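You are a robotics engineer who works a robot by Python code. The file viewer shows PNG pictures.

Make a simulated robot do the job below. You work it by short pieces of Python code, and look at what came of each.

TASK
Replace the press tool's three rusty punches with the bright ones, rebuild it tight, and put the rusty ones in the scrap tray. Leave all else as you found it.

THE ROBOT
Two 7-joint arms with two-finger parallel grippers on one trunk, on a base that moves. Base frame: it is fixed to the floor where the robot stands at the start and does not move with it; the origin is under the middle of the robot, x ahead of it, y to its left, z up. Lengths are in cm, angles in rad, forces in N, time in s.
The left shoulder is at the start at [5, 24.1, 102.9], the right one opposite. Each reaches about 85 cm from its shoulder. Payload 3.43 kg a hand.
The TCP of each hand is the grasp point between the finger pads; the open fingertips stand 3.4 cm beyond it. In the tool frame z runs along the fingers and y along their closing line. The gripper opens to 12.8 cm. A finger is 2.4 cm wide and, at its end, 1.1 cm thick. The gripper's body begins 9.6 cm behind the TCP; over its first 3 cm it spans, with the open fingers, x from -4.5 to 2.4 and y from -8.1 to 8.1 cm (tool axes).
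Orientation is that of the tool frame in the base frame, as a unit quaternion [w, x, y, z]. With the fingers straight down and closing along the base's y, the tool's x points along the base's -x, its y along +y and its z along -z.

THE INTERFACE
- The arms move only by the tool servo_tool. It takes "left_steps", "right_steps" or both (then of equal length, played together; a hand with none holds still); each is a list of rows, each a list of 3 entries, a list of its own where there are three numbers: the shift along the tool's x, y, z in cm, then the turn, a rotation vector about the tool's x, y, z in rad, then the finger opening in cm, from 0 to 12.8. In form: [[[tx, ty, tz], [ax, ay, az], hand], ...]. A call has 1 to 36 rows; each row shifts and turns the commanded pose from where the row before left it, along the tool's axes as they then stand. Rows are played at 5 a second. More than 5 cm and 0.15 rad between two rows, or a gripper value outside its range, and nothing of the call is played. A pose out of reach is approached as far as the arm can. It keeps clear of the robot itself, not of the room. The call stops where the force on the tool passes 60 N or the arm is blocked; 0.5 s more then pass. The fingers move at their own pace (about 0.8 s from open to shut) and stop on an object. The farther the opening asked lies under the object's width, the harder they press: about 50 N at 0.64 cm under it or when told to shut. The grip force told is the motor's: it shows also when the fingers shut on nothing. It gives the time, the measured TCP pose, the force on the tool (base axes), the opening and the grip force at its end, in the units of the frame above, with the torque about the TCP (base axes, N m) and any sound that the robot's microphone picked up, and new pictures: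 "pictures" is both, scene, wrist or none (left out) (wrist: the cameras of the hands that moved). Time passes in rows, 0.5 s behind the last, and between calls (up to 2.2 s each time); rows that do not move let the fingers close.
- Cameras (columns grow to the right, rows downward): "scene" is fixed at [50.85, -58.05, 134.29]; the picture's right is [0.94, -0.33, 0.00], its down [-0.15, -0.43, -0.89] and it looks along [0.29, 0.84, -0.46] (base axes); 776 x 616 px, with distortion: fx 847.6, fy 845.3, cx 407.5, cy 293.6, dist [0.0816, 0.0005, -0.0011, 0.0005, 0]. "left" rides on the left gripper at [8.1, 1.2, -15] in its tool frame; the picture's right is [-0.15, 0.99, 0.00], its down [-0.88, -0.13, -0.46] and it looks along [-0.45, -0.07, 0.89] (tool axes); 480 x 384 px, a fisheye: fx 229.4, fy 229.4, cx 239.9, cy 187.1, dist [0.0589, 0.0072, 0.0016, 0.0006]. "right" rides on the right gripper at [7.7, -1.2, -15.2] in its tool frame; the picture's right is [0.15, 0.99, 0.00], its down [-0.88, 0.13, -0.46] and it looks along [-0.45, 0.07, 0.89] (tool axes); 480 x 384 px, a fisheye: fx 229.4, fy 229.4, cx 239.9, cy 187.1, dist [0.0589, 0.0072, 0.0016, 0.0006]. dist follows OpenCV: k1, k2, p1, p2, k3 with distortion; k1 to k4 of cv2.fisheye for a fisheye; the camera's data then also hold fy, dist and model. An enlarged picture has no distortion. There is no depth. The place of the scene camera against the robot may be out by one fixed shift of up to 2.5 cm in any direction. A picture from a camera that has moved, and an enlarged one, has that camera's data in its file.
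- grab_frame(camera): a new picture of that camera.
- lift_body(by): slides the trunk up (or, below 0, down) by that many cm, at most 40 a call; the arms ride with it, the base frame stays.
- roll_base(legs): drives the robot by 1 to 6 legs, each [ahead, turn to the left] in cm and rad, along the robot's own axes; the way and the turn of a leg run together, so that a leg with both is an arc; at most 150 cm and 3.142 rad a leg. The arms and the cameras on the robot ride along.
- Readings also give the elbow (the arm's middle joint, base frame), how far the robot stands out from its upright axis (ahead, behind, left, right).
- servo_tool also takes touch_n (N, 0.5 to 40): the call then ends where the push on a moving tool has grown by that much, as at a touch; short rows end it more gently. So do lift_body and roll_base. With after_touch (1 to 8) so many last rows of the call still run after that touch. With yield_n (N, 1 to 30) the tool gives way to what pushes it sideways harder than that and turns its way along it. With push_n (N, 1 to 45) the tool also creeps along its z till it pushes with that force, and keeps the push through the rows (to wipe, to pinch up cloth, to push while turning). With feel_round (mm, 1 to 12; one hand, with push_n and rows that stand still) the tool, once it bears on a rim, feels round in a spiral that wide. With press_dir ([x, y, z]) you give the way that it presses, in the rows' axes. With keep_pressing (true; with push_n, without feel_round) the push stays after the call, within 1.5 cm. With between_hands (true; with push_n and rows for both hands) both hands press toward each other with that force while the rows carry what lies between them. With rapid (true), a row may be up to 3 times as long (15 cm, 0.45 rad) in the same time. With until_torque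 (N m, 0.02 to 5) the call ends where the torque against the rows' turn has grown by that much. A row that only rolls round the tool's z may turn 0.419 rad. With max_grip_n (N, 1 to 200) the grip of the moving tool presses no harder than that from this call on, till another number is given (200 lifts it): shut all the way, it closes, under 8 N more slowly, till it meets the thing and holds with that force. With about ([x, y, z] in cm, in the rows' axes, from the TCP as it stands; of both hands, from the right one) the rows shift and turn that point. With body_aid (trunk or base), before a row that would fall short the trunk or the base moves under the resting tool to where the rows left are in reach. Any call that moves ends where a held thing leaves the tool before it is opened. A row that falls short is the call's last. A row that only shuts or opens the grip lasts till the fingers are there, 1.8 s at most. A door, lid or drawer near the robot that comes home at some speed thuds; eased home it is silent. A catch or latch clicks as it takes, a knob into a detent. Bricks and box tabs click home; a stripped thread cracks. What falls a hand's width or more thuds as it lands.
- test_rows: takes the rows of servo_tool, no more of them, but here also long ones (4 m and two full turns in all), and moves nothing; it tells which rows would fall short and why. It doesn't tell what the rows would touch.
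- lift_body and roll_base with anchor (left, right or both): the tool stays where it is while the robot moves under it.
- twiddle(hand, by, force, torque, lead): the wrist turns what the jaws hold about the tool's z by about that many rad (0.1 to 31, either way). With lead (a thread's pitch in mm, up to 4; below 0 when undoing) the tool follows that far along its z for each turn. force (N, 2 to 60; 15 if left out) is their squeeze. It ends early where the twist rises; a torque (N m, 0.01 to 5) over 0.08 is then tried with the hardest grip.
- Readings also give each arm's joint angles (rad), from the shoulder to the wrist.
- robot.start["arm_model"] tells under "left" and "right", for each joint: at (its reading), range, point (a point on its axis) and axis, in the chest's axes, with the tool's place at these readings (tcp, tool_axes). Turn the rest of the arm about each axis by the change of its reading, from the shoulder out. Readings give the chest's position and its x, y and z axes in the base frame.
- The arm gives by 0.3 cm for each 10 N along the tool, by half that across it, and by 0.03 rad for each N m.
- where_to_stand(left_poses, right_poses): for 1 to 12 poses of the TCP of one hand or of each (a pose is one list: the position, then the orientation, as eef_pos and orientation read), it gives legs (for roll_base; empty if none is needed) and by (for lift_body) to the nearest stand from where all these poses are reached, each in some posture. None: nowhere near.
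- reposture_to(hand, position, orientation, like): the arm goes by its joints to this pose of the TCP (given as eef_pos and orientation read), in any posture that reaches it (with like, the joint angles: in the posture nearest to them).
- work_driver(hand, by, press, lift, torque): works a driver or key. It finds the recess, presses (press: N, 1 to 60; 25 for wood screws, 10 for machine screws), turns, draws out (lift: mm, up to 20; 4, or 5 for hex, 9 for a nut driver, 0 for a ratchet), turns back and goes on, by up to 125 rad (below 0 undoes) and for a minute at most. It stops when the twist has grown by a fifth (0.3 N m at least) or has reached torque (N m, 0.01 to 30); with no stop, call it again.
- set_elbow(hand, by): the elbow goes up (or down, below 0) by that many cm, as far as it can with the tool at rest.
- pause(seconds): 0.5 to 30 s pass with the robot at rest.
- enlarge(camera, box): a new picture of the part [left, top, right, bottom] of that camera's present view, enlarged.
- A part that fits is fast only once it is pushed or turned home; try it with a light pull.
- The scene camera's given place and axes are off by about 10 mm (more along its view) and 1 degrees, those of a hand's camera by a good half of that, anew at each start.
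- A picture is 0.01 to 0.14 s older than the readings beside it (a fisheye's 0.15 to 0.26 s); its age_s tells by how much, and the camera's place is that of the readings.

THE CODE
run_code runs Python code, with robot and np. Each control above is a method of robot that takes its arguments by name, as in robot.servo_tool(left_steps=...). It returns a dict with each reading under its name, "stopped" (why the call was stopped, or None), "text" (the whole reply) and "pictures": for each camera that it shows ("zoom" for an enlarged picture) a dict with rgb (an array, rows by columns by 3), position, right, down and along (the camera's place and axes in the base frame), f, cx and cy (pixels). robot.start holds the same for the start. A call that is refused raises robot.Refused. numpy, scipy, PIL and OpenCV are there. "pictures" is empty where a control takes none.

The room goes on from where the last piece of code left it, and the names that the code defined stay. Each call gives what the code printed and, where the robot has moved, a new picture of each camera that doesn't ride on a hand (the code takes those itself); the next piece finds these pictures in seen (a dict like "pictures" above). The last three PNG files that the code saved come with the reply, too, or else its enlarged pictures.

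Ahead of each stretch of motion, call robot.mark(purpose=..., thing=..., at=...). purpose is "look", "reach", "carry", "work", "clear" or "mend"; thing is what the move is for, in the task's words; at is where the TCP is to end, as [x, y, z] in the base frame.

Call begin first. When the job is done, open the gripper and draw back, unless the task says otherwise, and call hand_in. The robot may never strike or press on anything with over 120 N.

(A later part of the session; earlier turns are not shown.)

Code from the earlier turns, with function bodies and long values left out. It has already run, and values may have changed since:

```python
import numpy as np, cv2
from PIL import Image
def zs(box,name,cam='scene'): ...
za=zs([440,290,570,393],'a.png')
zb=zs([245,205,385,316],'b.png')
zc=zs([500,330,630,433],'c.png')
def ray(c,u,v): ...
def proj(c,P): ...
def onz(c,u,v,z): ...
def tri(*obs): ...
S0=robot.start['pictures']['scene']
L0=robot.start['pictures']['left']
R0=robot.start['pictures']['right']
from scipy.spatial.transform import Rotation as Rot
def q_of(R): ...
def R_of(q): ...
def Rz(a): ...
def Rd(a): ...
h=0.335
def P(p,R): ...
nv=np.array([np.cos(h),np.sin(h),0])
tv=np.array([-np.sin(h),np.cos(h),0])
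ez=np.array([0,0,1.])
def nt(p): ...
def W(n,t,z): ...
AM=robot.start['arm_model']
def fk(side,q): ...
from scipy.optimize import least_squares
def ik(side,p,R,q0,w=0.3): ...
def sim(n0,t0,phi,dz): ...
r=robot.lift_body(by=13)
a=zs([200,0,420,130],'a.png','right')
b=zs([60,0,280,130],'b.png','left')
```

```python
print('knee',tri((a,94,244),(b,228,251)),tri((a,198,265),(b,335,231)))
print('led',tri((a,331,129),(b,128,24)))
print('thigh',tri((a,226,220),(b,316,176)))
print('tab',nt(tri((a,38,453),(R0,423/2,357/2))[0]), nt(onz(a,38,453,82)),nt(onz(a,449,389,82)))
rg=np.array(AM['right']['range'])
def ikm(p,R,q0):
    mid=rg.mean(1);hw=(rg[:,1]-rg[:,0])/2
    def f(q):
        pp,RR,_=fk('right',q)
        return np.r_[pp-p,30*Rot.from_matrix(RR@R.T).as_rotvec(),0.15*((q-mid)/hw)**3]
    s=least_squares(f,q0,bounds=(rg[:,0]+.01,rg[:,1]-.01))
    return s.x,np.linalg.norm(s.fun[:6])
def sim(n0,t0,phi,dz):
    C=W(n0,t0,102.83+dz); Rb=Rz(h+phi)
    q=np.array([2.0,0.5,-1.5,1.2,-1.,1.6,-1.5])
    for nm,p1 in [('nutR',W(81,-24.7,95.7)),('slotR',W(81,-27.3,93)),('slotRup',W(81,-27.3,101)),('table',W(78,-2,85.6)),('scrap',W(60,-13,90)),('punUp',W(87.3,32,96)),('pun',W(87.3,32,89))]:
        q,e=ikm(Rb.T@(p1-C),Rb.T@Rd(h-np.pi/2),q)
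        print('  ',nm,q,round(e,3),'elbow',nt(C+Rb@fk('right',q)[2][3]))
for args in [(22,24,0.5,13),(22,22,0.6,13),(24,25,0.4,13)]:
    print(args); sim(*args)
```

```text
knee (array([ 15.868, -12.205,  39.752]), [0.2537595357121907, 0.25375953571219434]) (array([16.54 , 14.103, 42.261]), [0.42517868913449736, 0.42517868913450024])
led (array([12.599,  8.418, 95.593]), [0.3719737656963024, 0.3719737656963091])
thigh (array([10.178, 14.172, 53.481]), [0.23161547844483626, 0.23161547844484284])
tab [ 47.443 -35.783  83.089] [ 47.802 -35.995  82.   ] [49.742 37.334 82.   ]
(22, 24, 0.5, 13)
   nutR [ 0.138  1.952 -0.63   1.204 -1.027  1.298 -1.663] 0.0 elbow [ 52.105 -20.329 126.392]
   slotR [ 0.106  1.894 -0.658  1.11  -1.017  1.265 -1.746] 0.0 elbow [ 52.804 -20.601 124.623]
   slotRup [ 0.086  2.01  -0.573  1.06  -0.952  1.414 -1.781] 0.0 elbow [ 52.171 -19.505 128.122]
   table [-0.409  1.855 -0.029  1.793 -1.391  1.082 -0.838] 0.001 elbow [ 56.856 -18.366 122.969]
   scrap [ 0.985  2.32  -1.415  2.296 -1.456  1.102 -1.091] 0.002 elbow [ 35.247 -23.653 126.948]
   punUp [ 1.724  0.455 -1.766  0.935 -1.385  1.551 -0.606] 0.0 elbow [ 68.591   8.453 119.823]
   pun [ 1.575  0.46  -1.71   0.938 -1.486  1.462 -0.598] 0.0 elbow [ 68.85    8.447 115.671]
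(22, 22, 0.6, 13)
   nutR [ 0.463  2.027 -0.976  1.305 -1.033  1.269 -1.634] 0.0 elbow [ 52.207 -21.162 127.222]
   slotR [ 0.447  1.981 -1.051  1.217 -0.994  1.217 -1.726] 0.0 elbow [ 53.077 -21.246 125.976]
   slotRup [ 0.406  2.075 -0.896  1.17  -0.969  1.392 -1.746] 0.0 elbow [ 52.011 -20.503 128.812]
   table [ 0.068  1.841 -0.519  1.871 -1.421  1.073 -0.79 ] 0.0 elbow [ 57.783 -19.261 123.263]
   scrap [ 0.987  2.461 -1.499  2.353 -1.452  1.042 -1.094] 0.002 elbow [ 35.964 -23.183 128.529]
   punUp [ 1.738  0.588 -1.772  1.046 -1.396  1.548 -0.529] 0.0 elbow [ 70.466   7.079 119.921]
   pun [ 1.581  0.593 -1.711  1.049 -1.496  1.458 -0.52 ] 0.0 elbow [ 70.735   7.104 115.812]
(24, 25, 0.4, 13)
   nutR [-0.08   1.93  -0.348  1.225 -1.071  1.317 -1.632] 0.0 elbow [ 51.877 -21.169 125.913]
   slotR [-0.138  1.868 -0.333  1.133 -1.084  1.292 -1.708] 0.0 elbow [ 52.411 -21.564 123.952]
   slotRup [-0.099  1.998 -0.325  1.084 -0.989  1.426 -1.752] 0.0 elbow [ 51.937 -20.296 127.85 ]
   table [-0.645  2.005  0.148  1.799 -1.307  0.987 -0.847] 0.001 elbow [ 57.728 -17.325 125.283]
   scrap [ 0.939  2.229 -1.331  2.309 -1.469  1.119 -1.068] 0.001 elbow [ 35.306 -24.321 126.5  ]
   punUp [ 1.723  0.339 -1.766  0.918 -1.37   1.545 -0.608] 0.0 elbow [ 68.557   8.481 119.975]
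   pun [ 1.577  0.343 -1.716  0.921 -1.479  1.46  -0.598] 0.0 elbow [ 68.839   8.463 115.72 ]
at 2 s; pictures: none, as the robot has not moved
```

```python
C=W(22,25,0); print(C)
th=np.arctan2(C[1]-0.12,C[0]+0.04); d=np.hypot(C[1]-0.12,C[0]+0.04)
robot.mark(purpose='reach',thing='press tool',at=[float(x) for x in W(65.7,30.7,127.5)])
r=robot.roll_base(legs=[[0,float(th-0.005)],[float(d),0],[0,float(h+0.45-th)]])
print(r['text'])
print(nt(r['right_eef_pos']), nt(list(r['robot x, y, heading'][:2])+[0]))
g=robot.grab_frame(camera='right')['pictures']['right']
Image.fromarray(g['rgb']).resize((960,768),Image.LANCZOS).save('a.png')
g2=robot.grab_frame(camera='left')['pictures']['left']
Image.fromarray(g2['rgb']).resize((960,768),Image.LANCZOS).save('b.png')
```

```text
[12.558 30.843  0.   ]
clock: 11.6
left_eef_pos: [5.02, 80.54, 122.0]
left_orientation: [0.0, -0.556, 0.831, 0.001]
left_wrist_force: [-0.7, -0.1, 0.1]
left_wrist_torque: [0.0, 0.0, 0.0]
left_gripper_width: 12.79
left_grasp_force: 0.0
left_joint angles: [-0.492, 2.56, 0.829, 1.374, 2.384, -1.752, 0.529]
left_elbow: [-17.69, 61.91, 138.98]
right_eef_pos: [40.91, 62.45, 127.58]
right_orientation: [-0.001, -0.555, 0.832, 0.0]
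right_wrist_force: [0.0, -0.5, 0.9]
right_wrist_torque: [0.01, -0.02, -0.01]
right_gripper_width: 12.82
right_grasp_force: 0.2
right_joint angles: [2.4, 0.405, -1.679, 1.232, -0.892, 2.012, -2.197]
right_elbow: [53.68, 39.01, 137.21]
trunk travel left (down, up): [-33.0, 7.1]
robot x, y, heading: [12.34, 28.78, 1.177]
stands out: [49.4, 28.0, 47.4, 41.1]
chest position: [12.23, 29.2, 115.77]
chest axes: [[0.3834, 0.9236, 0.0], [-0.9236, 0.3834, 0.0], [0.0, 0.0, 1.0]]
stops so far: 1
stopped in leg 2: the robot was blocked (the scanner: something stands in the base's way); the commanded pose is now the measured one
[ 59.167  45.528 127.58 ] [21.116 23.123  0.   ]
at 12 s; pictures: scene, a.png, b.png
```

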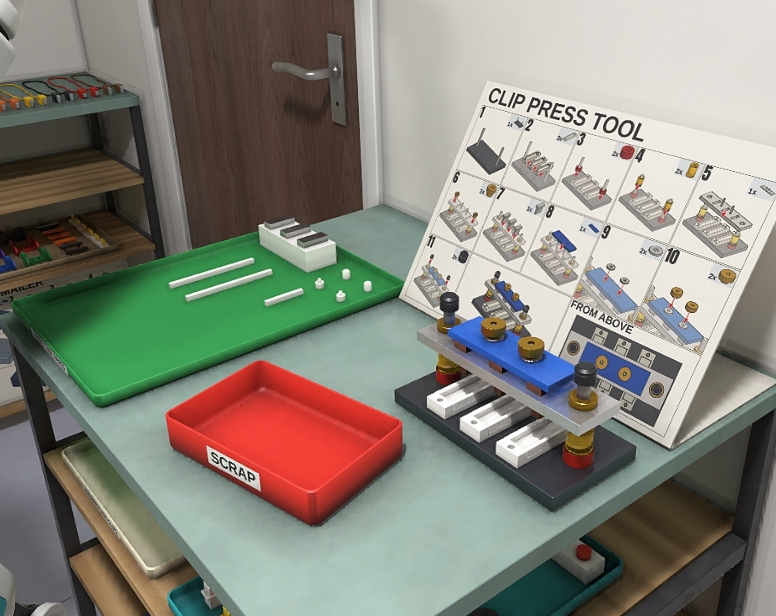

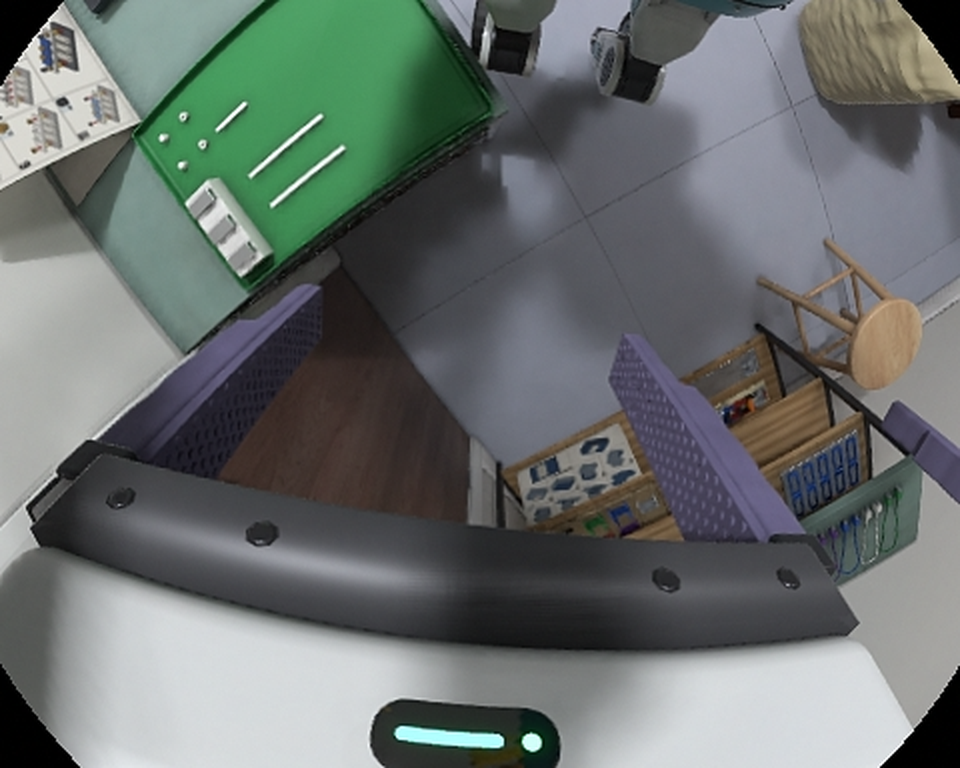

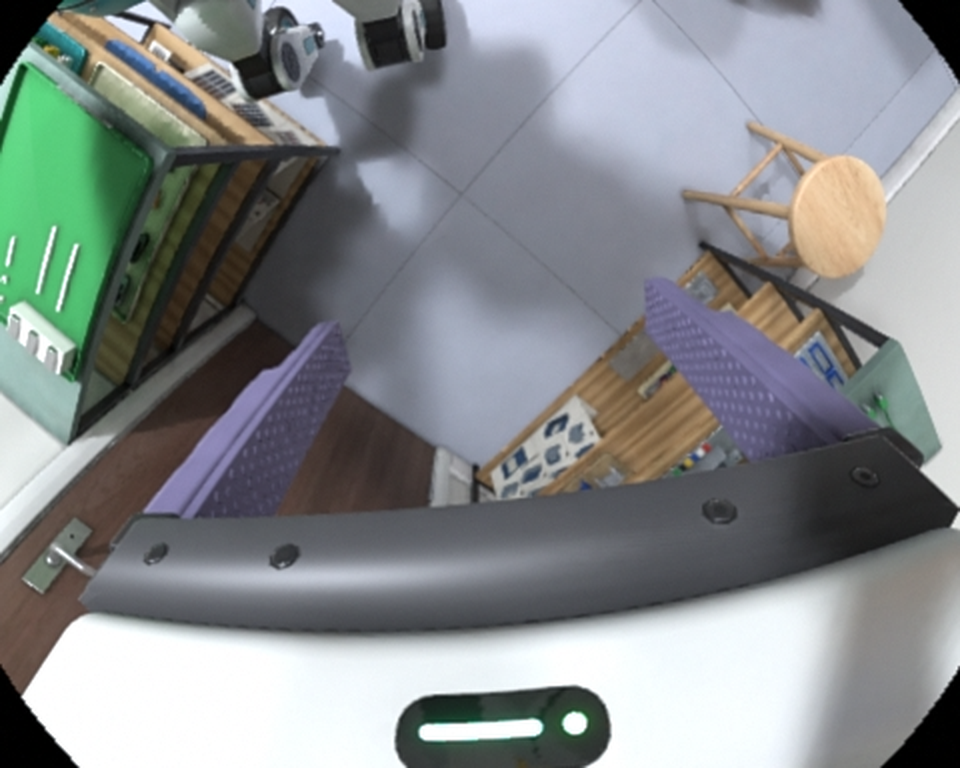

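```python
V={}
def snap(key,box,cam='right',name=None):
    z=robot.enlarge(camera=cam,box=box)
    c=dict(z['pictures']['zoom']); c['cam']=cam
    c['tcp']=np.array(last['right_eef_pos']); c['R']=R_of(last['right_orientation'])
    V[key]=c
    Image.fromarray(c['rgb']).save((name or key)+'.png')
    return c
last=r
z=robot.enlarge(camera='right',box=[65,40,150,145]); print(z.keys()); print(z['text'])
snap('v0',[65,40,150,145])
robot.mark(purpose='reach',thing='press tool',at=[float(x) for x in W(64,33,127.5)])
r=robot.roll_base(legs=[[0,-0.29]]); last=r
print(r['text'])
print(nt(r['right_eef_pos']), nt(list(r['robot x, y, heading'][:2])+[0]))
g=robot.grab_frame(camera='right')['pictures']['right']
Image.fromarray(g['rgb']).resize((960,768),Image.LANCZOS).save('a.png')
```

```text
dict_keys(['stopped', 'text', '3.04 times; it has an f, cx and cy of its own', 'pictures'])
3.04 times; it has an f, cx and cy of its own
clock: 13.2
left_eef_pos: [19.8, 80.37, 122.0]
left_orientation: [-0.001, -0.431, 0.903, 0.0]
left_wrist_force: [-0.2, 0.6, 0.4]
left_wrist_torque: [-0.01, 0.0, -0.02]
left_gripper_width: 12.79
left_grasp_force: 0.0
left_joint angles: [-0.49, 2.56, 0.829, 1.375, 2.384, -1.752, 0.531]
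left_elbow: [-7.23, 68.89, 138.71]
right_eef_pos: [49.3, 52.98, 127.55]
right_orientation: [0.0, -0.431, 0.903, 0.001]
right_wrist_force: [0.4, 0.1, 0.9]
right_wrist_torque: [0.03, 0.01, 0.01]
right_gripper_width: 12.82
right_grasp_force: 0.0
right_joint angles: [2.398, 0.405, -1.677, 1.234, -0.892, 2.012, -2.196]
right_elbow: [54.68, 26.82, 137.34]
trunk travel left (down, up): [-33.0, 7.1]
robot x, y, heading: [12.47, 29.25, 0.891]
stands out: [49.3, 28.0, 47.3, 41.2]
chest position: [12.26, 29.18, 115.77]
chest axes: [[0.6291, 0.7773, 0.0], [-0.7773, 0.6291, 0.0003], [0.0002, -0.0002, 1.0]]
stops so far: 1
[ 63.978  33.827 127.55 ] [21.393 23.524  0.   ]
at 13 s; pictures: scene, v0.png, a.png
```

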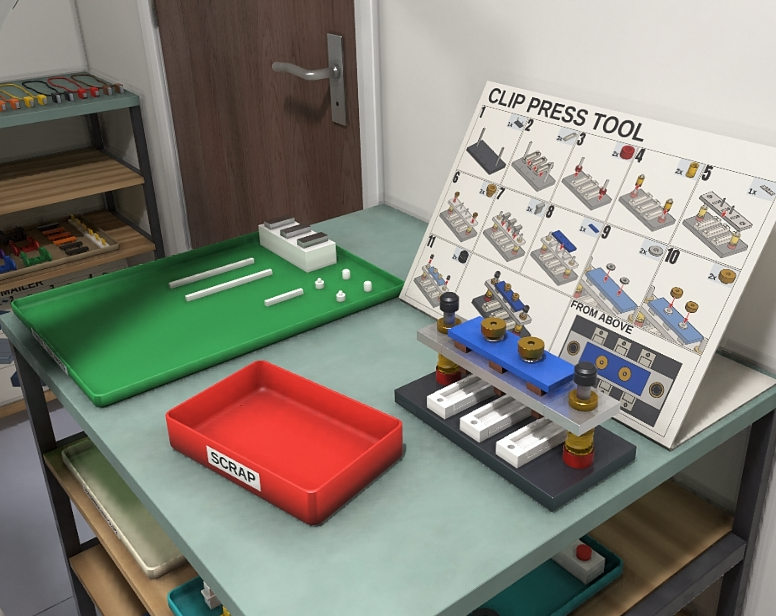

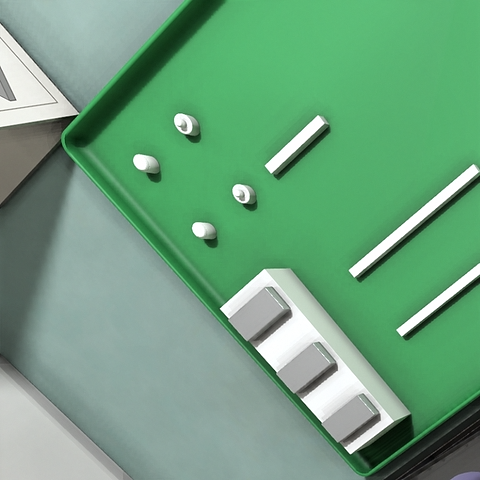

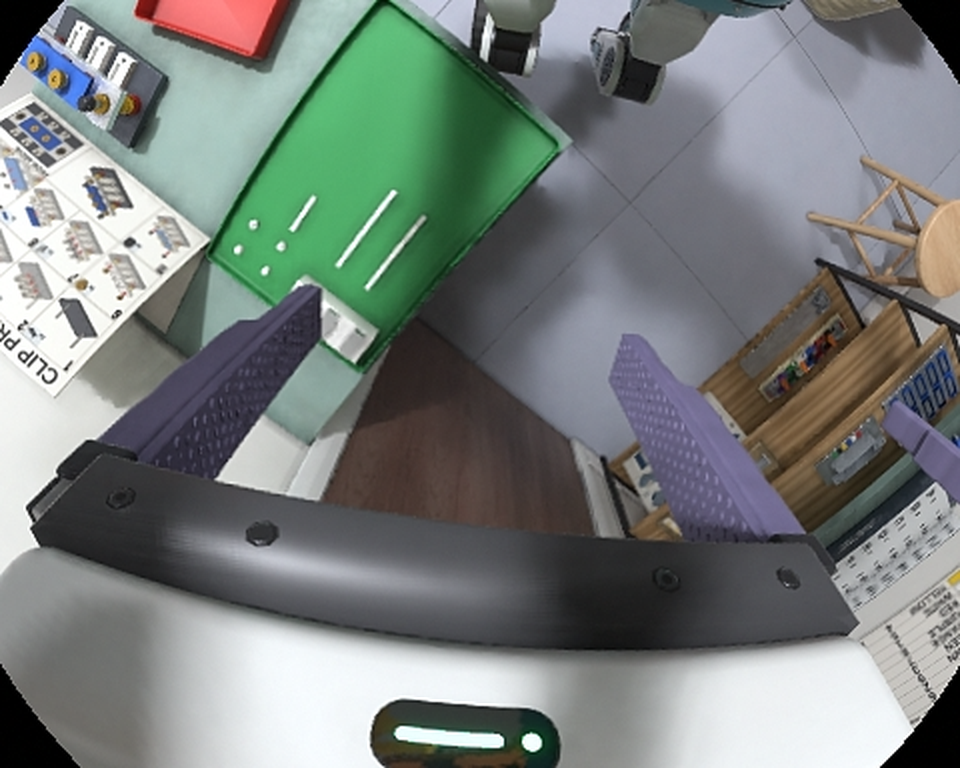

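```python
snap('v1',[110,85,205,190])
f1=snap('fL0',[130,125,190,185]); f2=snap('fR0',[285,150,345,210])
cmd={'p':np.array(last['right_eef_pos']),'R':R_of(last['right_orientation']),'g':12.8}
def mkrows(wps,start=None,step=4.0,astep=0.13,ease=True):
    """wps: list of (p,R,g[,nrows]); straight segments"""
    p=(start or cmd)['p'].copy();R=(start or cmd)['R'].copy();g=(start or cmd)['g'];rows=[]
    for w in wps:
        p1=np.array(w[0],float) if w[0] is not None else p.copy();R1=w[1] if w[1] is not None else R;g1=w[2] if w[2] is not None else g
        rv=Rot.from_matrix(R.T@R1).as_rotvec()
        n=max(1,int(np.ceil(np.linalg.norm(p1-p)/step)),int(np.ceil(np.linalg.norm(rv)/astep)))
        if len(w)>3: n=max(n,w[3])
        dp=(p1-p)/n;dR=Rot.from_rotvec(rv/n).as_matrix()
        for i in range(n):
            gi=g+(g1-g)*(i+1)/n
            rows.append([[float(x) for x in R.T@dp],[float(x) for x in rv/n],float(gi)])
            R=R@dR
        p=p1;g=g1;R=R1
    return rows,{'p':p,'R':R,'g':g}
def show(r):
    p=np.array(r['right_eef_pos']);R=R_of(r['right_orientation'])
    e=Rot.from_matrix(R@Rd(h-np.pi/2).T).as_rotvec()
    F=np.array(r['right_wrist_force']);T=np.array(r['right_wrist_torque'])
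    print('t',r['clock'],'ntz',nt(p),'rot(n,t,z)',nt(e),'F',nt(F),'T',nt(T),'w',r['right_gripper_width'],'gf',r['right_grasp_force'],'stop',r['stopped'])
    print('   cmd',nt(cmd['p']),'q',r['right_joint angles'],'chest',r['chest position'])
    ex=[l for l in r['text'].split('\n') if not any(l.startswith(k) for k in ('clock','left_','right_eef','right_ori','right_wrist_force:','right_wrist_torque:','right_gr','right_joint','right_elbow','trunk','robot x','stands','chest','stops so'))]
    if ex: print('   ',ex)
def go(wps,step=4.0,astep=0.13,**kw):
    global last,cmd
    rows,end=mkrows(wps,step=step,astep=astep)
    r=robot.servo_tool(right_steps=rows,**kw); last=r
    if r['stopped'] or any(k in kw for k in('push_n','yield_n')):
        cmd={'p':np.array(r['right_eef_pos']),'R':R_of(r['right_orientation']),'g':end['g']}
    else: cmd=end
    show(r); return r
def mark(purpose,thing,p): robot.mark(purpose=purpose,thing=thing,at=[round(float(x),2) for x in p])
RW=Rd(h-np.pi/2)
rows,_=mkrows([(W(78,-4,111),Rd(h-np.pi/2+0.35),6),(W(81,-19.8,103),RW,4.5),(W(81,-19.8,95.7),RW,4.5),(W(81,-27.3,93),RW,4.5)])
print(len(rows)); print(robot.test_rows(right_steps=rows)['text'])
rows,_=mkrows([(W(81,-19.8,103),RW,4.5),(W(81,-27.3,101),RW,4.5),(W(60,-13,92),RW,4.5),(W(87.3,32,96),RW,4.5),(W(87.3,32,89),RW,4.5),(W(87.3,32,98),RW,4.5),(W(81,-27.3,101),RW,4.5)],step=100,astep=3)
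print(robot.test_rows(right_steps=rows)['text'])
```

```text
23
right hand would fall short: row 13, 14, 15, 16, 17 (row 13: joint 1, 6 at its end (1 is at the shoulder); short by 0.8 cm and 0.035 rad; another posture of the arm reaches the last pose; with body_aid the robot looks for a place from which the rows are in reach)
right hand would fall short: row 1, 2, 3, 4 (row 1: joint 1, 6 at its end (1 is at the shoulder); short by 24.7 cm and 0.855 rad; another posture of the arm reaches the last pose; with body_aid the robot looks for a place from which the rows are in reach)
at 13 s; pictures: scene, v1.png, fL0.png, fR0.png
```

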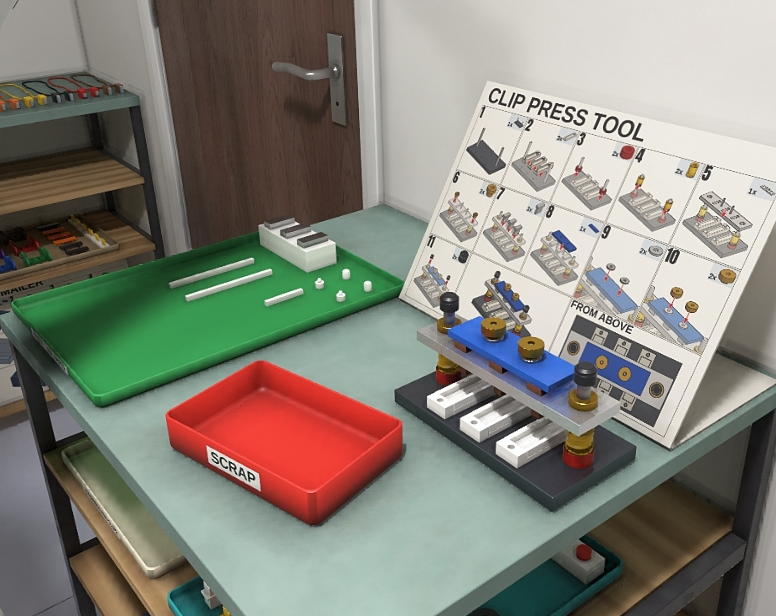

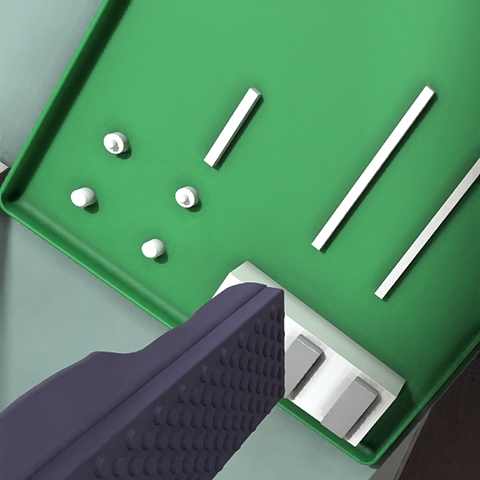

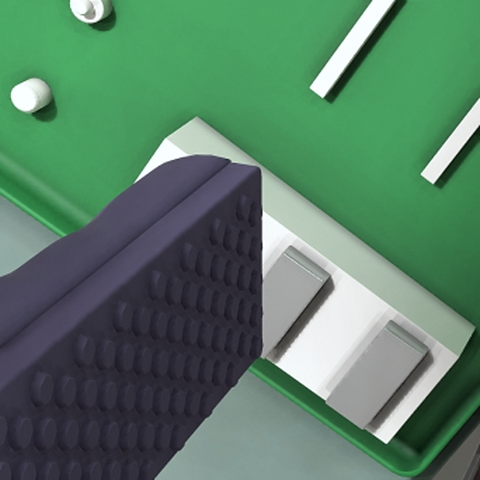

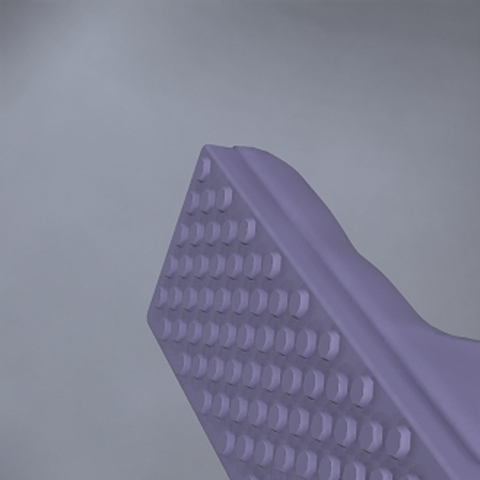

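```python
Cc=np.array(last['chest position']);Rc=np.array(last['chest axes']).T
def swivel(pts):
    s,e,w=pts[1],pts[3],pts[5];ax=(w-s)/np.linalg.norm(w-s)
    up=ez-ax*(ax@ez);up/=np.linalg.norm(up);rt=np.cross(ax,up)
    return np.arctan2((e-s)@rt,(e-s)@up)
def iks(p,R,psi,q0,Cc=Cc,Rc=Rc):
    p=Rc.T@(p-Cc);R=Rc.T@R
    def f(q):
        pp,RR,pts=fk('right',q)
        return np.r_[pp-p,30*Rot.from_matrix(RR@R.T).as_rotvec(),10*(swivel(pts)-psi)]
    s=least_squares(f,q0); return s.x,np.linalg.norm(s.fun)
print('now',swivel(fk('right',last['right_joint angles'])[2]))
for nm,p1 in [('nutLup',W(81,-19.8,103)),('nutR',W(81,-24.7,95.7)),('slotRup',W(81,-27.3,100)),('table',W(78,-2,85.6)),('scrap',W(62,-13,90)),('punUp',W(87.3,32,96))]:
    q=np.array([2.4,0.7,-2,1.2,-.5,1.3,-1.5]); print(nm)
    for psi in (-0.6,-0.3,0,0.3,0.6,0.9,1.2,1.5):
        q,e=iks(p1,RW,psi,q); print('  ',psi,q,round(e,2),'OK' if np.all((q>rg[:,0])&(q<rg[:,1])) else '')
```

```text
now 1.2846722044268752
nutLup
   -0.6 [ 2.387  0.466 -4.4    1.298  0.623  1.237 -2.482] 0.0 
   -0.3 [ 2.575  0.534 -4.249  1.298  0.321  1.154 -2.306] 0.0 
   0 [ 2.758  0.624 -4.108  1.298 -0.     1.124 -2.107] 0.0 
   0.3 [ 2.937  0.735 -3.979  1.298 -0.321  1.153 -1.907] 0.0 
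   0.6 [ 3.117  0.862 -3.867  1.298 -0.624  1.237 -1.731] 0.0 
   0.9 [ 3.305  1.001 -3.777  1.298 -0.898  1.364 -1.593] 0.0 
   1.2 [ 3.519  1.148 -3.724  1.298 -1.148  1.521 -1.497] 0.0 
   1.5 [ 3.814  1.296 -3.76   1.298 -1.383  1.696 -1.442] 0.0 
nutR
   -0.6 [ 2.279  0.662 -4.342  1.197  0.668  1.142 -2.55 ] 0.0 
   -0.3 [ 2.475  0.732 -4.218  1.197  0.345  1.058 -2.382] 0.0 
   0 [ 2.674  0.819 -4.107  1.197 -0.     1.029 -2.187] 0.0 
   0.3 [ 2.879  0.92  -4.014  1.198 -0.345  1.058 -1.992] 0.0 
   0.6 [ 3.099  1.032 -3.947  1.198 -0.668  1.141 -1.824] 0.0 
   0.9 [ 3.356  1.149 -3.926  1.198 -0.96   1.266 -1.698] 0.0 
   1.2 [ 3.697  1.264 -3.995  1.198 -1.225  1.418 -1.617] 0.0 
   1.5 [ 4.244  1.358 -4.276  1.198 -1.474  1.585 -1.58 ] 0.0 
slotRup
   -0.6 [ 2.344  0.706 -4.426  1.061  0.625  1.269 -2.535] 0.0 
   -0.3 [ 2.532  0.758 -4.292  1.061  0.319  1.199 -2.39 ] 0.0 
   0 [ 2.72   0.827 -4.165  1.061 -0.     1.175 -2.226] 0.0 
   0.3 [ 2.91   0.912 -4.051  1.061 -0.319  1.199 -2.063] 0.0 
   0.6 [ 3.108  1.01  -3.952  1.062 -0.625  1.269 -1.918] 0.0 
   0.9 [ 3.323  1.117 -3.88   1.062 -0.911  1.376 -1.804] 0.0 
   1.2 [ 3.579  1.229 -3.856  1.062 -1.179  1.509 -1.726] 0.0 
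   1.5 [ 3.944  1.339 -3.947  1.062 -1.436  1.658 -1.686] 0.0 
table
   -0.6 [ 2.135  0.177 -3.967  1.797  0.986  0.731 -2.496] 0.0 
   -0.3 [ 2.298  0.346 -3.817  1.797  0.578  0.562 -2.216] 0.0 
   0 [ 2.444  0.535 -3.688  1.797 -0.001  0.493 -1.76 ] 0.0 
   0.3 [ 2.579  0.739 -3.577  1.798 -0.58   0.562 -1.305] 0.0 
   0.6 [ 2.711  0.953 -3.485  1.798 -0.987  0.731 -1.025] 0.0 
   0.9 [ 2.856  1.173 -3.421  1.798 -1.263  0.947 -0.887] 0.0 
   1.2 [ 3.098  1.396 -3.462  1.798 -1.473  1.18  -0.832] 0.0 
   1.5 [ 2.304  1.642 -2.472  1.798 -1.656  1.418 -0.831] 0.0 OK
scrap
   -0.6 [ 2.393  0.318 -4.367  2.233  1.117  0.677 -3.198] 0.0 
   -0.3 [ 2.658  0.414 -4.322  2.233  0.732  0.456 -2.891] 0.0 
   0 [ 2.931  0.517 -4.305  2.233 -0.001  0.353 -2.234] 0.0 
   0.3 [ 3.222  0.621 -4.322  2.233 -0.733  0.456 -1.577] 0.0 
   0.6 [ 3.539  0.716 -4.38   2.233 -1.118  0.677 -1.271] 0.0 
   0.9 [ 3.889  0.791 -4.481  2.233 -1.332  0.934 -1.143] 0.0 
   1.2 [ 4.271  0.834 -4.619  2.233 -1.481  1.204 -1.092] 0.0 
   1.5 [ 4.668  0.838 -4.776  2.233 -1.607  1.477 -1.085] 0.0 
punUp
   -0.6 [ 2.033 -0.204 -3.717  0.965  0.638  1.237 -1.364] 0.0 
   -0.3 [ 2.092 -0.08  -3.442  0.965  0.325  1.172 -1.23 ] 0.0 
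   0 [ 2.115  0.054 -3.174  0.965 -0.     1.149 -1.079] 0.0 
   0.3 [ 2.101  0.19  -2.905  0.965 -0.326  1.172 -0.927] 0.0 
   0.6 [ 2.049  0.317 -2.625  0.965 -0.639  1.237 -0.793] 0.0 
   0.9 [ 1.958  0.425 -2.325  0.965 -0.933  1.337 -0.69 ] 0.0 OK
   1.2 [ 1.832  0.501 -2.001  0.965 -1.21   1.461 -0.621] 0.0 OK
   1.5 [ 1.68   0.536 -1.659  0.965 -1.476  1.598 -0.589] 0.0 OK
at 13 s; pictures: none, as the robot has not moved
```

```python
def test(wps,step=4.5,astep=0.14):
    rows,_=mkrows(wps,step=step,astep=astep)
    try: t=robot.test_rows(right_steps=rows)['text']
    except Exception as e: t='REF '+str(e)
    print(len(rows),t)
Y=lambda y:Rd(h+y)
test([(W(74,15,106),Y(-0.6),8),(W(81,-19.8,101),RW,4.5),(W(81,-19.8,95.7),RW,4.5),(W(81,-27.3,93),RW,4.5),(W(81,-27.3,101),RW,4.5)])
test([(W(78,5,104),Y(-1.2),8),(W(81,-19.8,101),RW,4.5),(W(81,-19.8,95.7),RW,4.5),(W(81,-27.3,93),RW,4.5),(W(81,-27.3,101),RW,4.5)])
test([(W(78,10,102),Y(-1.2),8),(W(81,-19.8,100),RW,4.5),(W(81,-27.3,100),RW,4.5),(W(81,-27.3,93),RW,4.5),(W(81,-27.3,99),RW,4.5),(W(62,-13,93),RW,4.5),(W(87.3,32,93),RW,4.5),(W(87.3,32,89),RW,4.5),(W(87.3,32,96),RW,4.5),(W(81,-10,100),RW,4.5),(W(81,-27.3,100),RW,4.5),(W(81,-27.3,93),RW,4.5)],step=12,astep=0.4)
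```

```text
23 every row is in reach
25 every row is in reach
28 every row is in reach
at 13 s; pictures: scene
```

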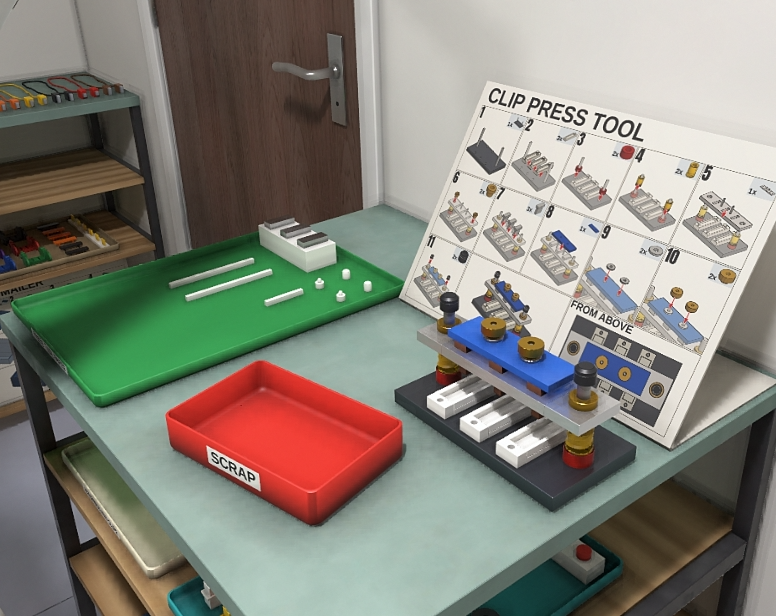

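```python
mark('reach','left knurled nut',W(78,3,104))
r=go([(W(78,3,104),Y(-1.3),7.0)],step=3.2,astep=0.12)
g=robot.grab_frame(camera='right')['pictures']['right']
Image.fromarray(g['rgb']).resize((960,768),Image.LANCZOS).save('a.png')
```

```text
t 17.0 ntz [ 77.595   2.742 103.98 ] rot(n,t,z) [-0.004 -0.001  0.271] F [ 1.347 -0.998  0.   ] T [-0.013 -0.006 -0.03 ] w 7.04 gf 0.2 stop None
   cmd [ 78.   3. 104.] q [2.538, 1.447, -2.241, 1.784, -1.407, 1.834, -0.967] chest [12.16, 29.19, 115.84]
    ["right joints allow a turn about the tool's z of: [3.84, -1.92]"]
at 17 s; pictures: scene, a.png
```

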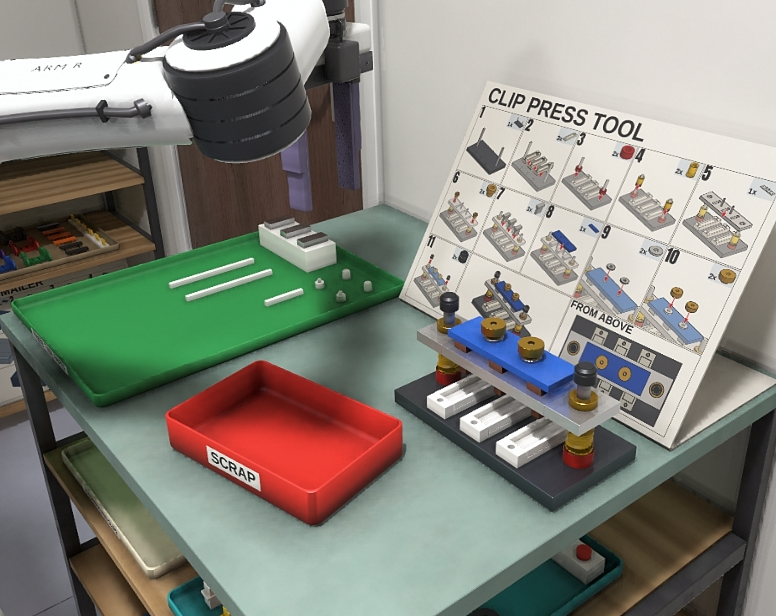

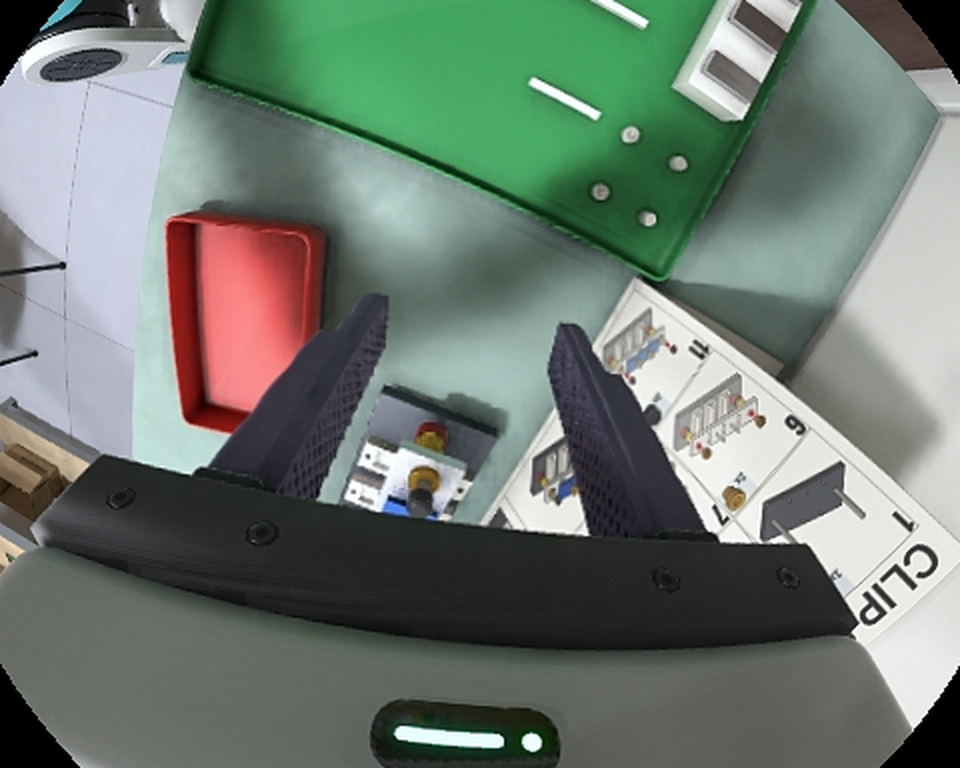

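```python
snap('v2',[255,25,385,125]); snap('v2p',[170,180,260,265]); snap('s2f',[260,130,390,233],'scene');
```

```text
at 17 s; pictures: v2.png, v2p.png, s2f.png
```

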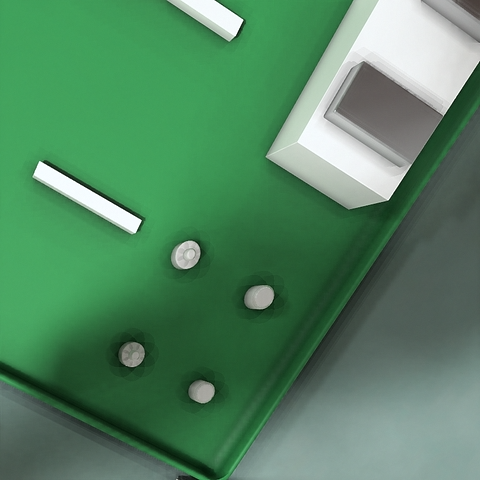

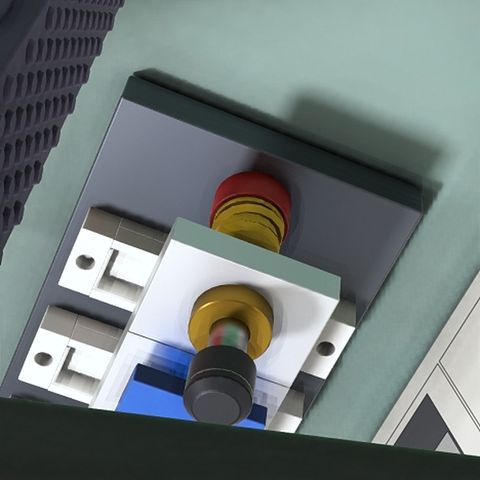

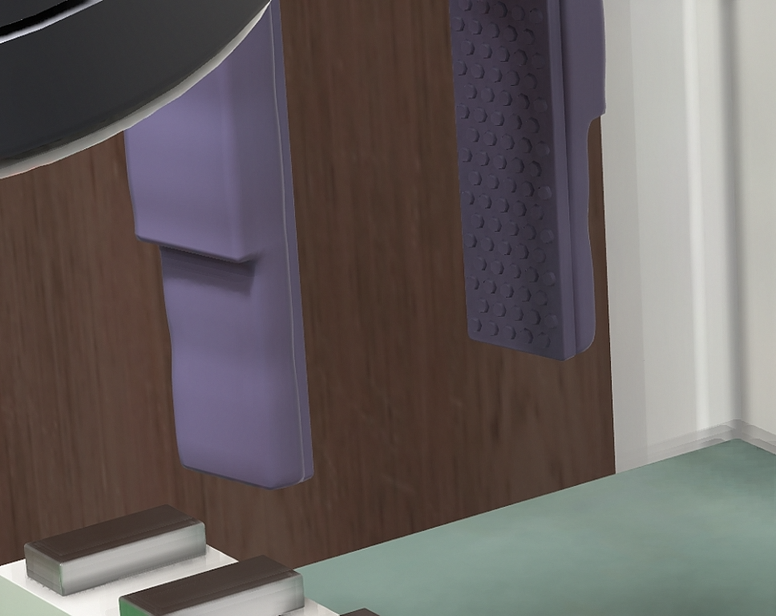

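```python
snap('fL2',[165,130,225,190]); snap('fR2',[255,145,315,205]); snap('s2b',[385,280,645,520],'scene');
```

```text
at 17 s; pictures: fL2.png, fR2.png, s2b.png
```

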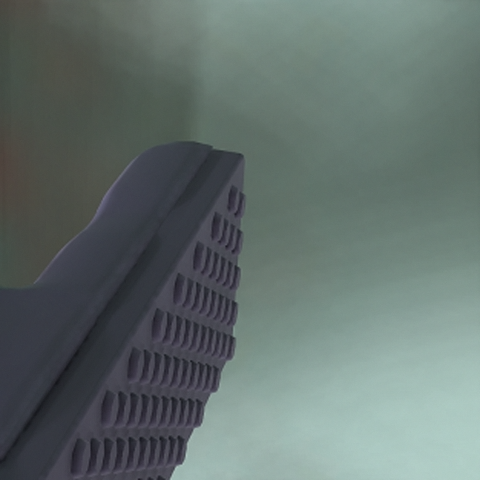

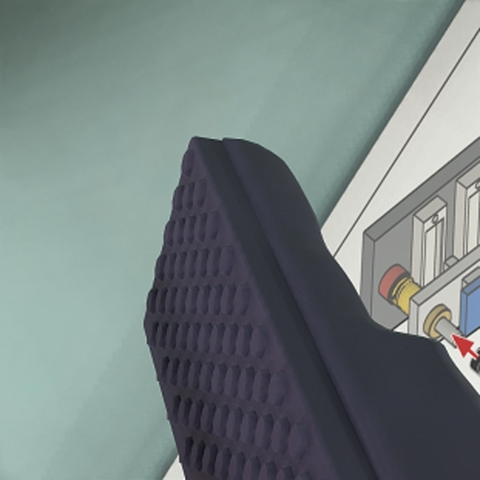

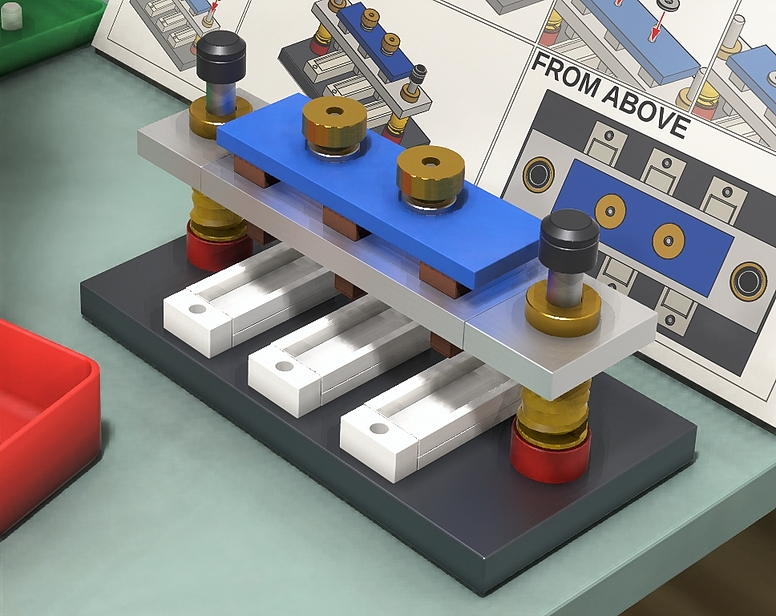

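```python
for k,c in dict(za=za,zb=zb,zc=zc).items():
    c=dict(c);c['cam']='scene';V[k]=c
def camR(c): 
    M=np.stack([c['right'],c['down'],c['along']],1).astype(float); u,_,vt=np.linalg.svd(M); return u@vt
Ms=[(V[k]['R'].T@(V[k]['position']-V[k]['tcp']),V[k]['R'].T@camR(V[k])) for k in ('v0','v1','v2')]
Mp=np.mean([m[0] for m in Ms],0); MR=Rot.from_matrix([m[1] for m in Ms]).mean().as_matrix()
print([m[0] for m in Ms]); print(MR)
OB={ 'B1':dict(zb=(345,374),v0=(289,269),v1=(247,261),v2=(266,156)),
 'B1t':dict(zb=(337,261),v0=(265,269),v1=(230,274),v2=(299,143)),
 'B2t':dict(zb=(499,209),v0=(220,309),v2=(388,200)),
 'B2':dict(zb=(505,321),v2=(349,209)),
 'B3t':dict(zb=(76,112),v0=(392,422),v1=(393,400)),
 'B3':dict(zb=(87,220),v0=(412,415),v1=(405,380)),
 'base_t':dict(s2b=(81,283),v2p=(122,98)),
 'base_b':dict(s2b=(82,316),v2p=(133,74)),
 'up_t':dict(s2b=(137,128),v2p=(171,238)),
 'up_b':dict(s2b=(139,159),v2p=(178,217)),
 'die1':dict(s2b=(199,309),v2p=(85.5,262)),
 'die2':dict(s2b=(284.5,366),v2p=(43,358.5)),
 'blue1t':dict(za=(48,233),v2p=(131,379)),
 'blue1b':dict(za=(48,273),v2p=(137,363)),
 'capL':dict(za=(56,35),v2p=(215,407)),
}
# finger corners: (view, sign x, sign y, opening, u, v)
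FO=[('fL0',1,-1,12.8,260,167),('fL0',-1,-1,12.8,262,354),('fR0',1,1,12.8,206,145),('fR0',-1,1,12.8,147,319),
    ('fL2',1,-1,7.0,244,154),('fR2',1,1,7.0,193,136),('fR2',-1,1,7.0,145,325),
    ('s2f',1,1,7.0,469,338),('s2f',-1,1,7.0,566,360),('s2f',-1,-1,7.0,314,478)]
CAL={'h':np.zeros(6),'s':np.zeros(6),'f':np.array([1.2,0.05,3.4])}
def posekey(c): return tuple(np.round(c['tcp'],2))
def toolpose(c,d=None):
    R=c['R'];p=c['tcp']
    if c['cam']=='right': R=camR(c)@MR.T
    if d is not None: p=p+d[:3];R=Rot.from_rotvec(d[3:]).as_matrix()@R
    return p,R
def cc(c,cal=None,d=None):
    cal=cal or CAL;o=dict(c)
    if c['cam']=='scene':
        R=Rot.from_rotvec(cal['s'][3:]).as_matrix()@camR(c);p=c['position']+cal['s'][:3]
    else:
        tp,tR=toolpose(c,d);p=tp+tR@(Mp+cal['h'][:3]);R=tR@Rot.from_rotvec(cal['h'][3:]).as_matrix()@MR
    o['position']=p;o['right'],o['down'],o['along']=R.T
    return o
def BA(verbose=True):
    global CAL,PT,PD
    names=list(OB);pk=sorted({posekey(V[k]) for o in OB.values() for k in o if V[k]['cam']=='right'}|{posekey(V[f[0]]) for f in FO})
    X0=np.array([tri(*[(cc(V[k]),*uv) for k,uv in OB[n].items()])[0] for n in names])
    x0=np.r_[CAL['h'],CAL['s'],CAL['f'],np.zeros(6*len(pk)),X0.ravel()]
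    def un(x):
        return {'h':x[:6],'s':x[6:12],'f':x[12:15]},dict(zip(pk,x[15:15+6*len(pk)].reshape(-1,6))),x[15+6*len(pk):].reshape(-1,3)
    def f(x,lab=None):
        cal,D,X=un(x);res=[];C={}
        def g(k):
            if k not in C: C[k]=cc(V[k],cal,D.get(posekey(V[k])) if V[k]['cam']=='right' else None)
            return C[k]
        for n,Pn in zip(names,X):
            for k,uv in OB[n].items():
                res.append((proj(g(k),Pn)[0]-uv)/1.2)
                if lab is not None: lab.append((n,k,res[-1]*1.2))
        for k,sx,sy,w,u,v in FO:
            tp,tR=toolpose(V[k],D[posekey(V[k])])
            Pn=tp+tR@np.array([sx*cal['f'][0],sy*(w/2+cal['f'][1]),cal['f'][2]])
            res.append((proj(g(k),Pn)[0]-(u,v))/2.0)
            if lab is not None: lab.append(('fing',k,res[-1]*2))
        res+= [cal['h']/([.4]*3+[.008]*3),cal['s']/([1.2]*3+[.015]*3),(cal['f']-[1.2,0.05,3.4])/[.1,.1,.05]]
        res+=[d/([.04]*3+[.001]*3) for d in D.values()]
        return np.concatenate(res)
    s=least_squares(f,x0,loss='soft_l1',f_scale=2,x_scale='jac')
    CAL,PD,X=un(s.x);PT=dict(zip(names,X));lab=[];f(s.x,lab)
    if verbose:
        print('cal',CAL);sd=np.sqrt(np.diag(np.linalg.inv(s.jac.T@s.jac)));print('sd',sd[:15])
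        print('rms',np.sqrt(np.mean([l[2]**2 for l in lab])));print([(l[0],l[1],l[2].round(1).tolist()) for l in lab if np.abs(l[2]).max()>2])
        for n in names: print(n,nt(PT[n]))
        for k in pk: print(nt(k),PD[k])
BA()
```

```text
[array([  7.673,  -1.204, -15.349]), array([  7.741,  -1.087, -15.359]), array([  7.691,  -1.119, -15.275])]
[[ 0.147 -0.881 -0.45 ]
 [ 0.989  0.131  0.066]
 [ 0.001 -0.455  0.89 ]]
cal {'h': array([-0.337,  0.473,  0.72 ,  0.006, -0.004, -0.012]), 's': array([ 0.282,  0.175, -0.664,  0.006,  0.011, -0.011]), 'f': array([1.179, 0.102, 3.391])}
sd [0.064 0.06  0.082 0.002 0.002 0.002 0.294 0.6   0.438 0.005 0.003 0.002 0.011 0.022 0.05 ]
rms 0.6284926201459194
[('B3t', 'v1', [2.5, -1.9])]
B1 [85.58  20.919 82.338]
B1t [85.605 20.934 85.455]
B2t [90.524 20.914 85.48 ]
B2 [90.527 20.916 82.318]
B3t [85.71  33.867 85.432]
B3 [85.706 33.917 82.215]
base_t [ 75.091 -12.144  83.919]
base_b [ 75.136 -12.096  82.245]
up_t [ 78.015 -12.23   90.165]
up_b [ 78.049 -12.395  88.809]
die1 [ 76.12  -18.248  85.344]
die2 [ 76.064 -23.196  85.39 ]
blue1t [ 78.576 -16.462  91.87 ]
blue1b [ 78.592 -16.47   91.103]
capL [ 80.72  -14.255  94.036]
[ 59.167  45.528 127.58 ] [ 0.019 -0.008  0.009 -0.    -0.001  0.   ]
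[ 63.978  33.827 127.55 ] [-0.022  0.018 -0.005  0.     0.001  0.   ]
[ 77.595   2.742 103.98 ] [ 0.002 -0.009 -0.004 -0.    -0.    -0.   ]
at 17 s; pictures: none, as the robot has not moved
```

```python
def onn(c,u,v,n):
    o,d=ray(c,u,v); return o+d*(n-o@nv)/(d@nv)
print(nt(onn(cc(V['za']),320,198,80.75)),nt(onn(cc(V['za']),543,316,80.75)))
p=W(81.1,-20.2,101)
mark('reach','left knurled nut',p)
r=go([(p,RW,4.5)],step=3.0,astep=0.12)
g=robot.grab_frame(camera='right')['pictures']['right']
Image.fromarray(g['rgb']).resize((960,768),Image.LANCZOS).save('a.png')
```

```text
[ 80.75  -20.662  93.544] [ 80.75  -25.614  93.538]
t 19.1 ntz [ 80.846 -20.192 101.18 ] rot(n,t,z) [0.    0.003 0.   ] F [-0.189  0.066  0.3  ] T [-0.016  0.016  0.01 ] w 4.55 gf 0.1 stop None
   cmd [ 81.1 -20.2 101. ] q [2.475, 1.723, -1.99, 1.302, -1.833, 1.997, -1.464] chest [12.18, 29.17, 115.84]
    ["right joints allow a turn about the tool's z of: [4.363, -1.396]"]
at 19 s; pictures: scene, a.png
```

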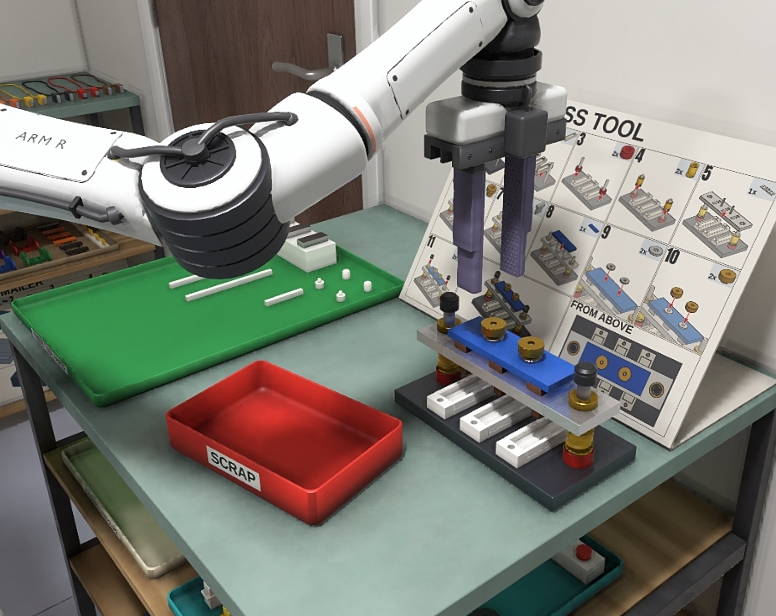

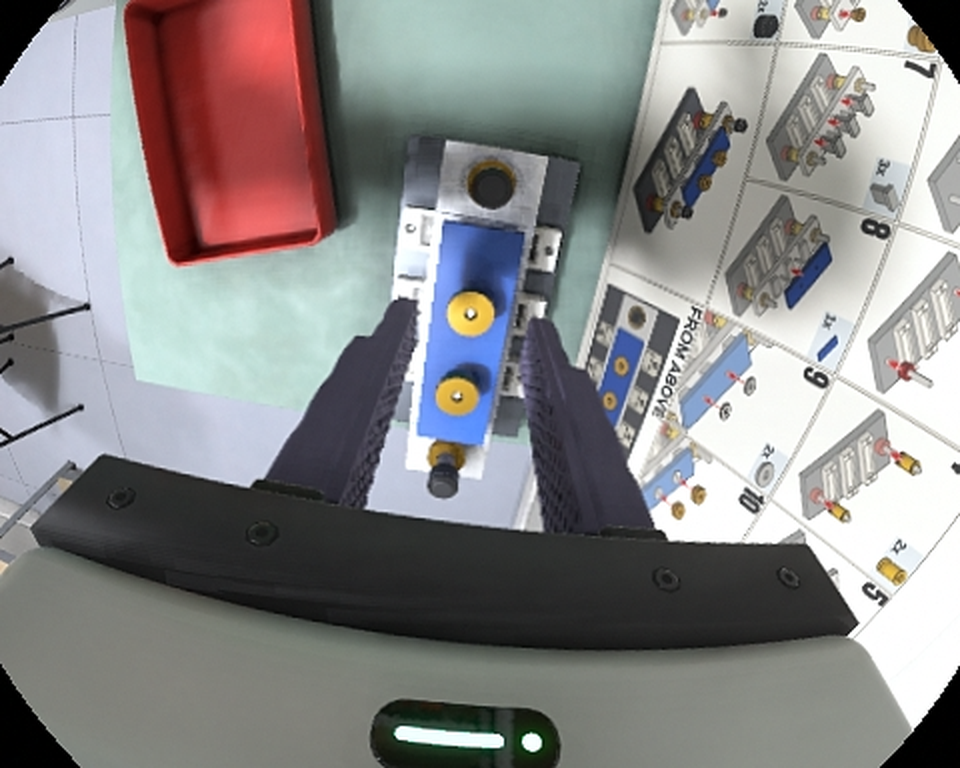

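```python
snap('v3a',[195,105,275,185]); snap('v3b',[190,170,270,250]); snap('s3',[435,255,565,358],'scene');
```

```text
at 19 s; pictures: v3a.png, v3b.png, s3.png
```

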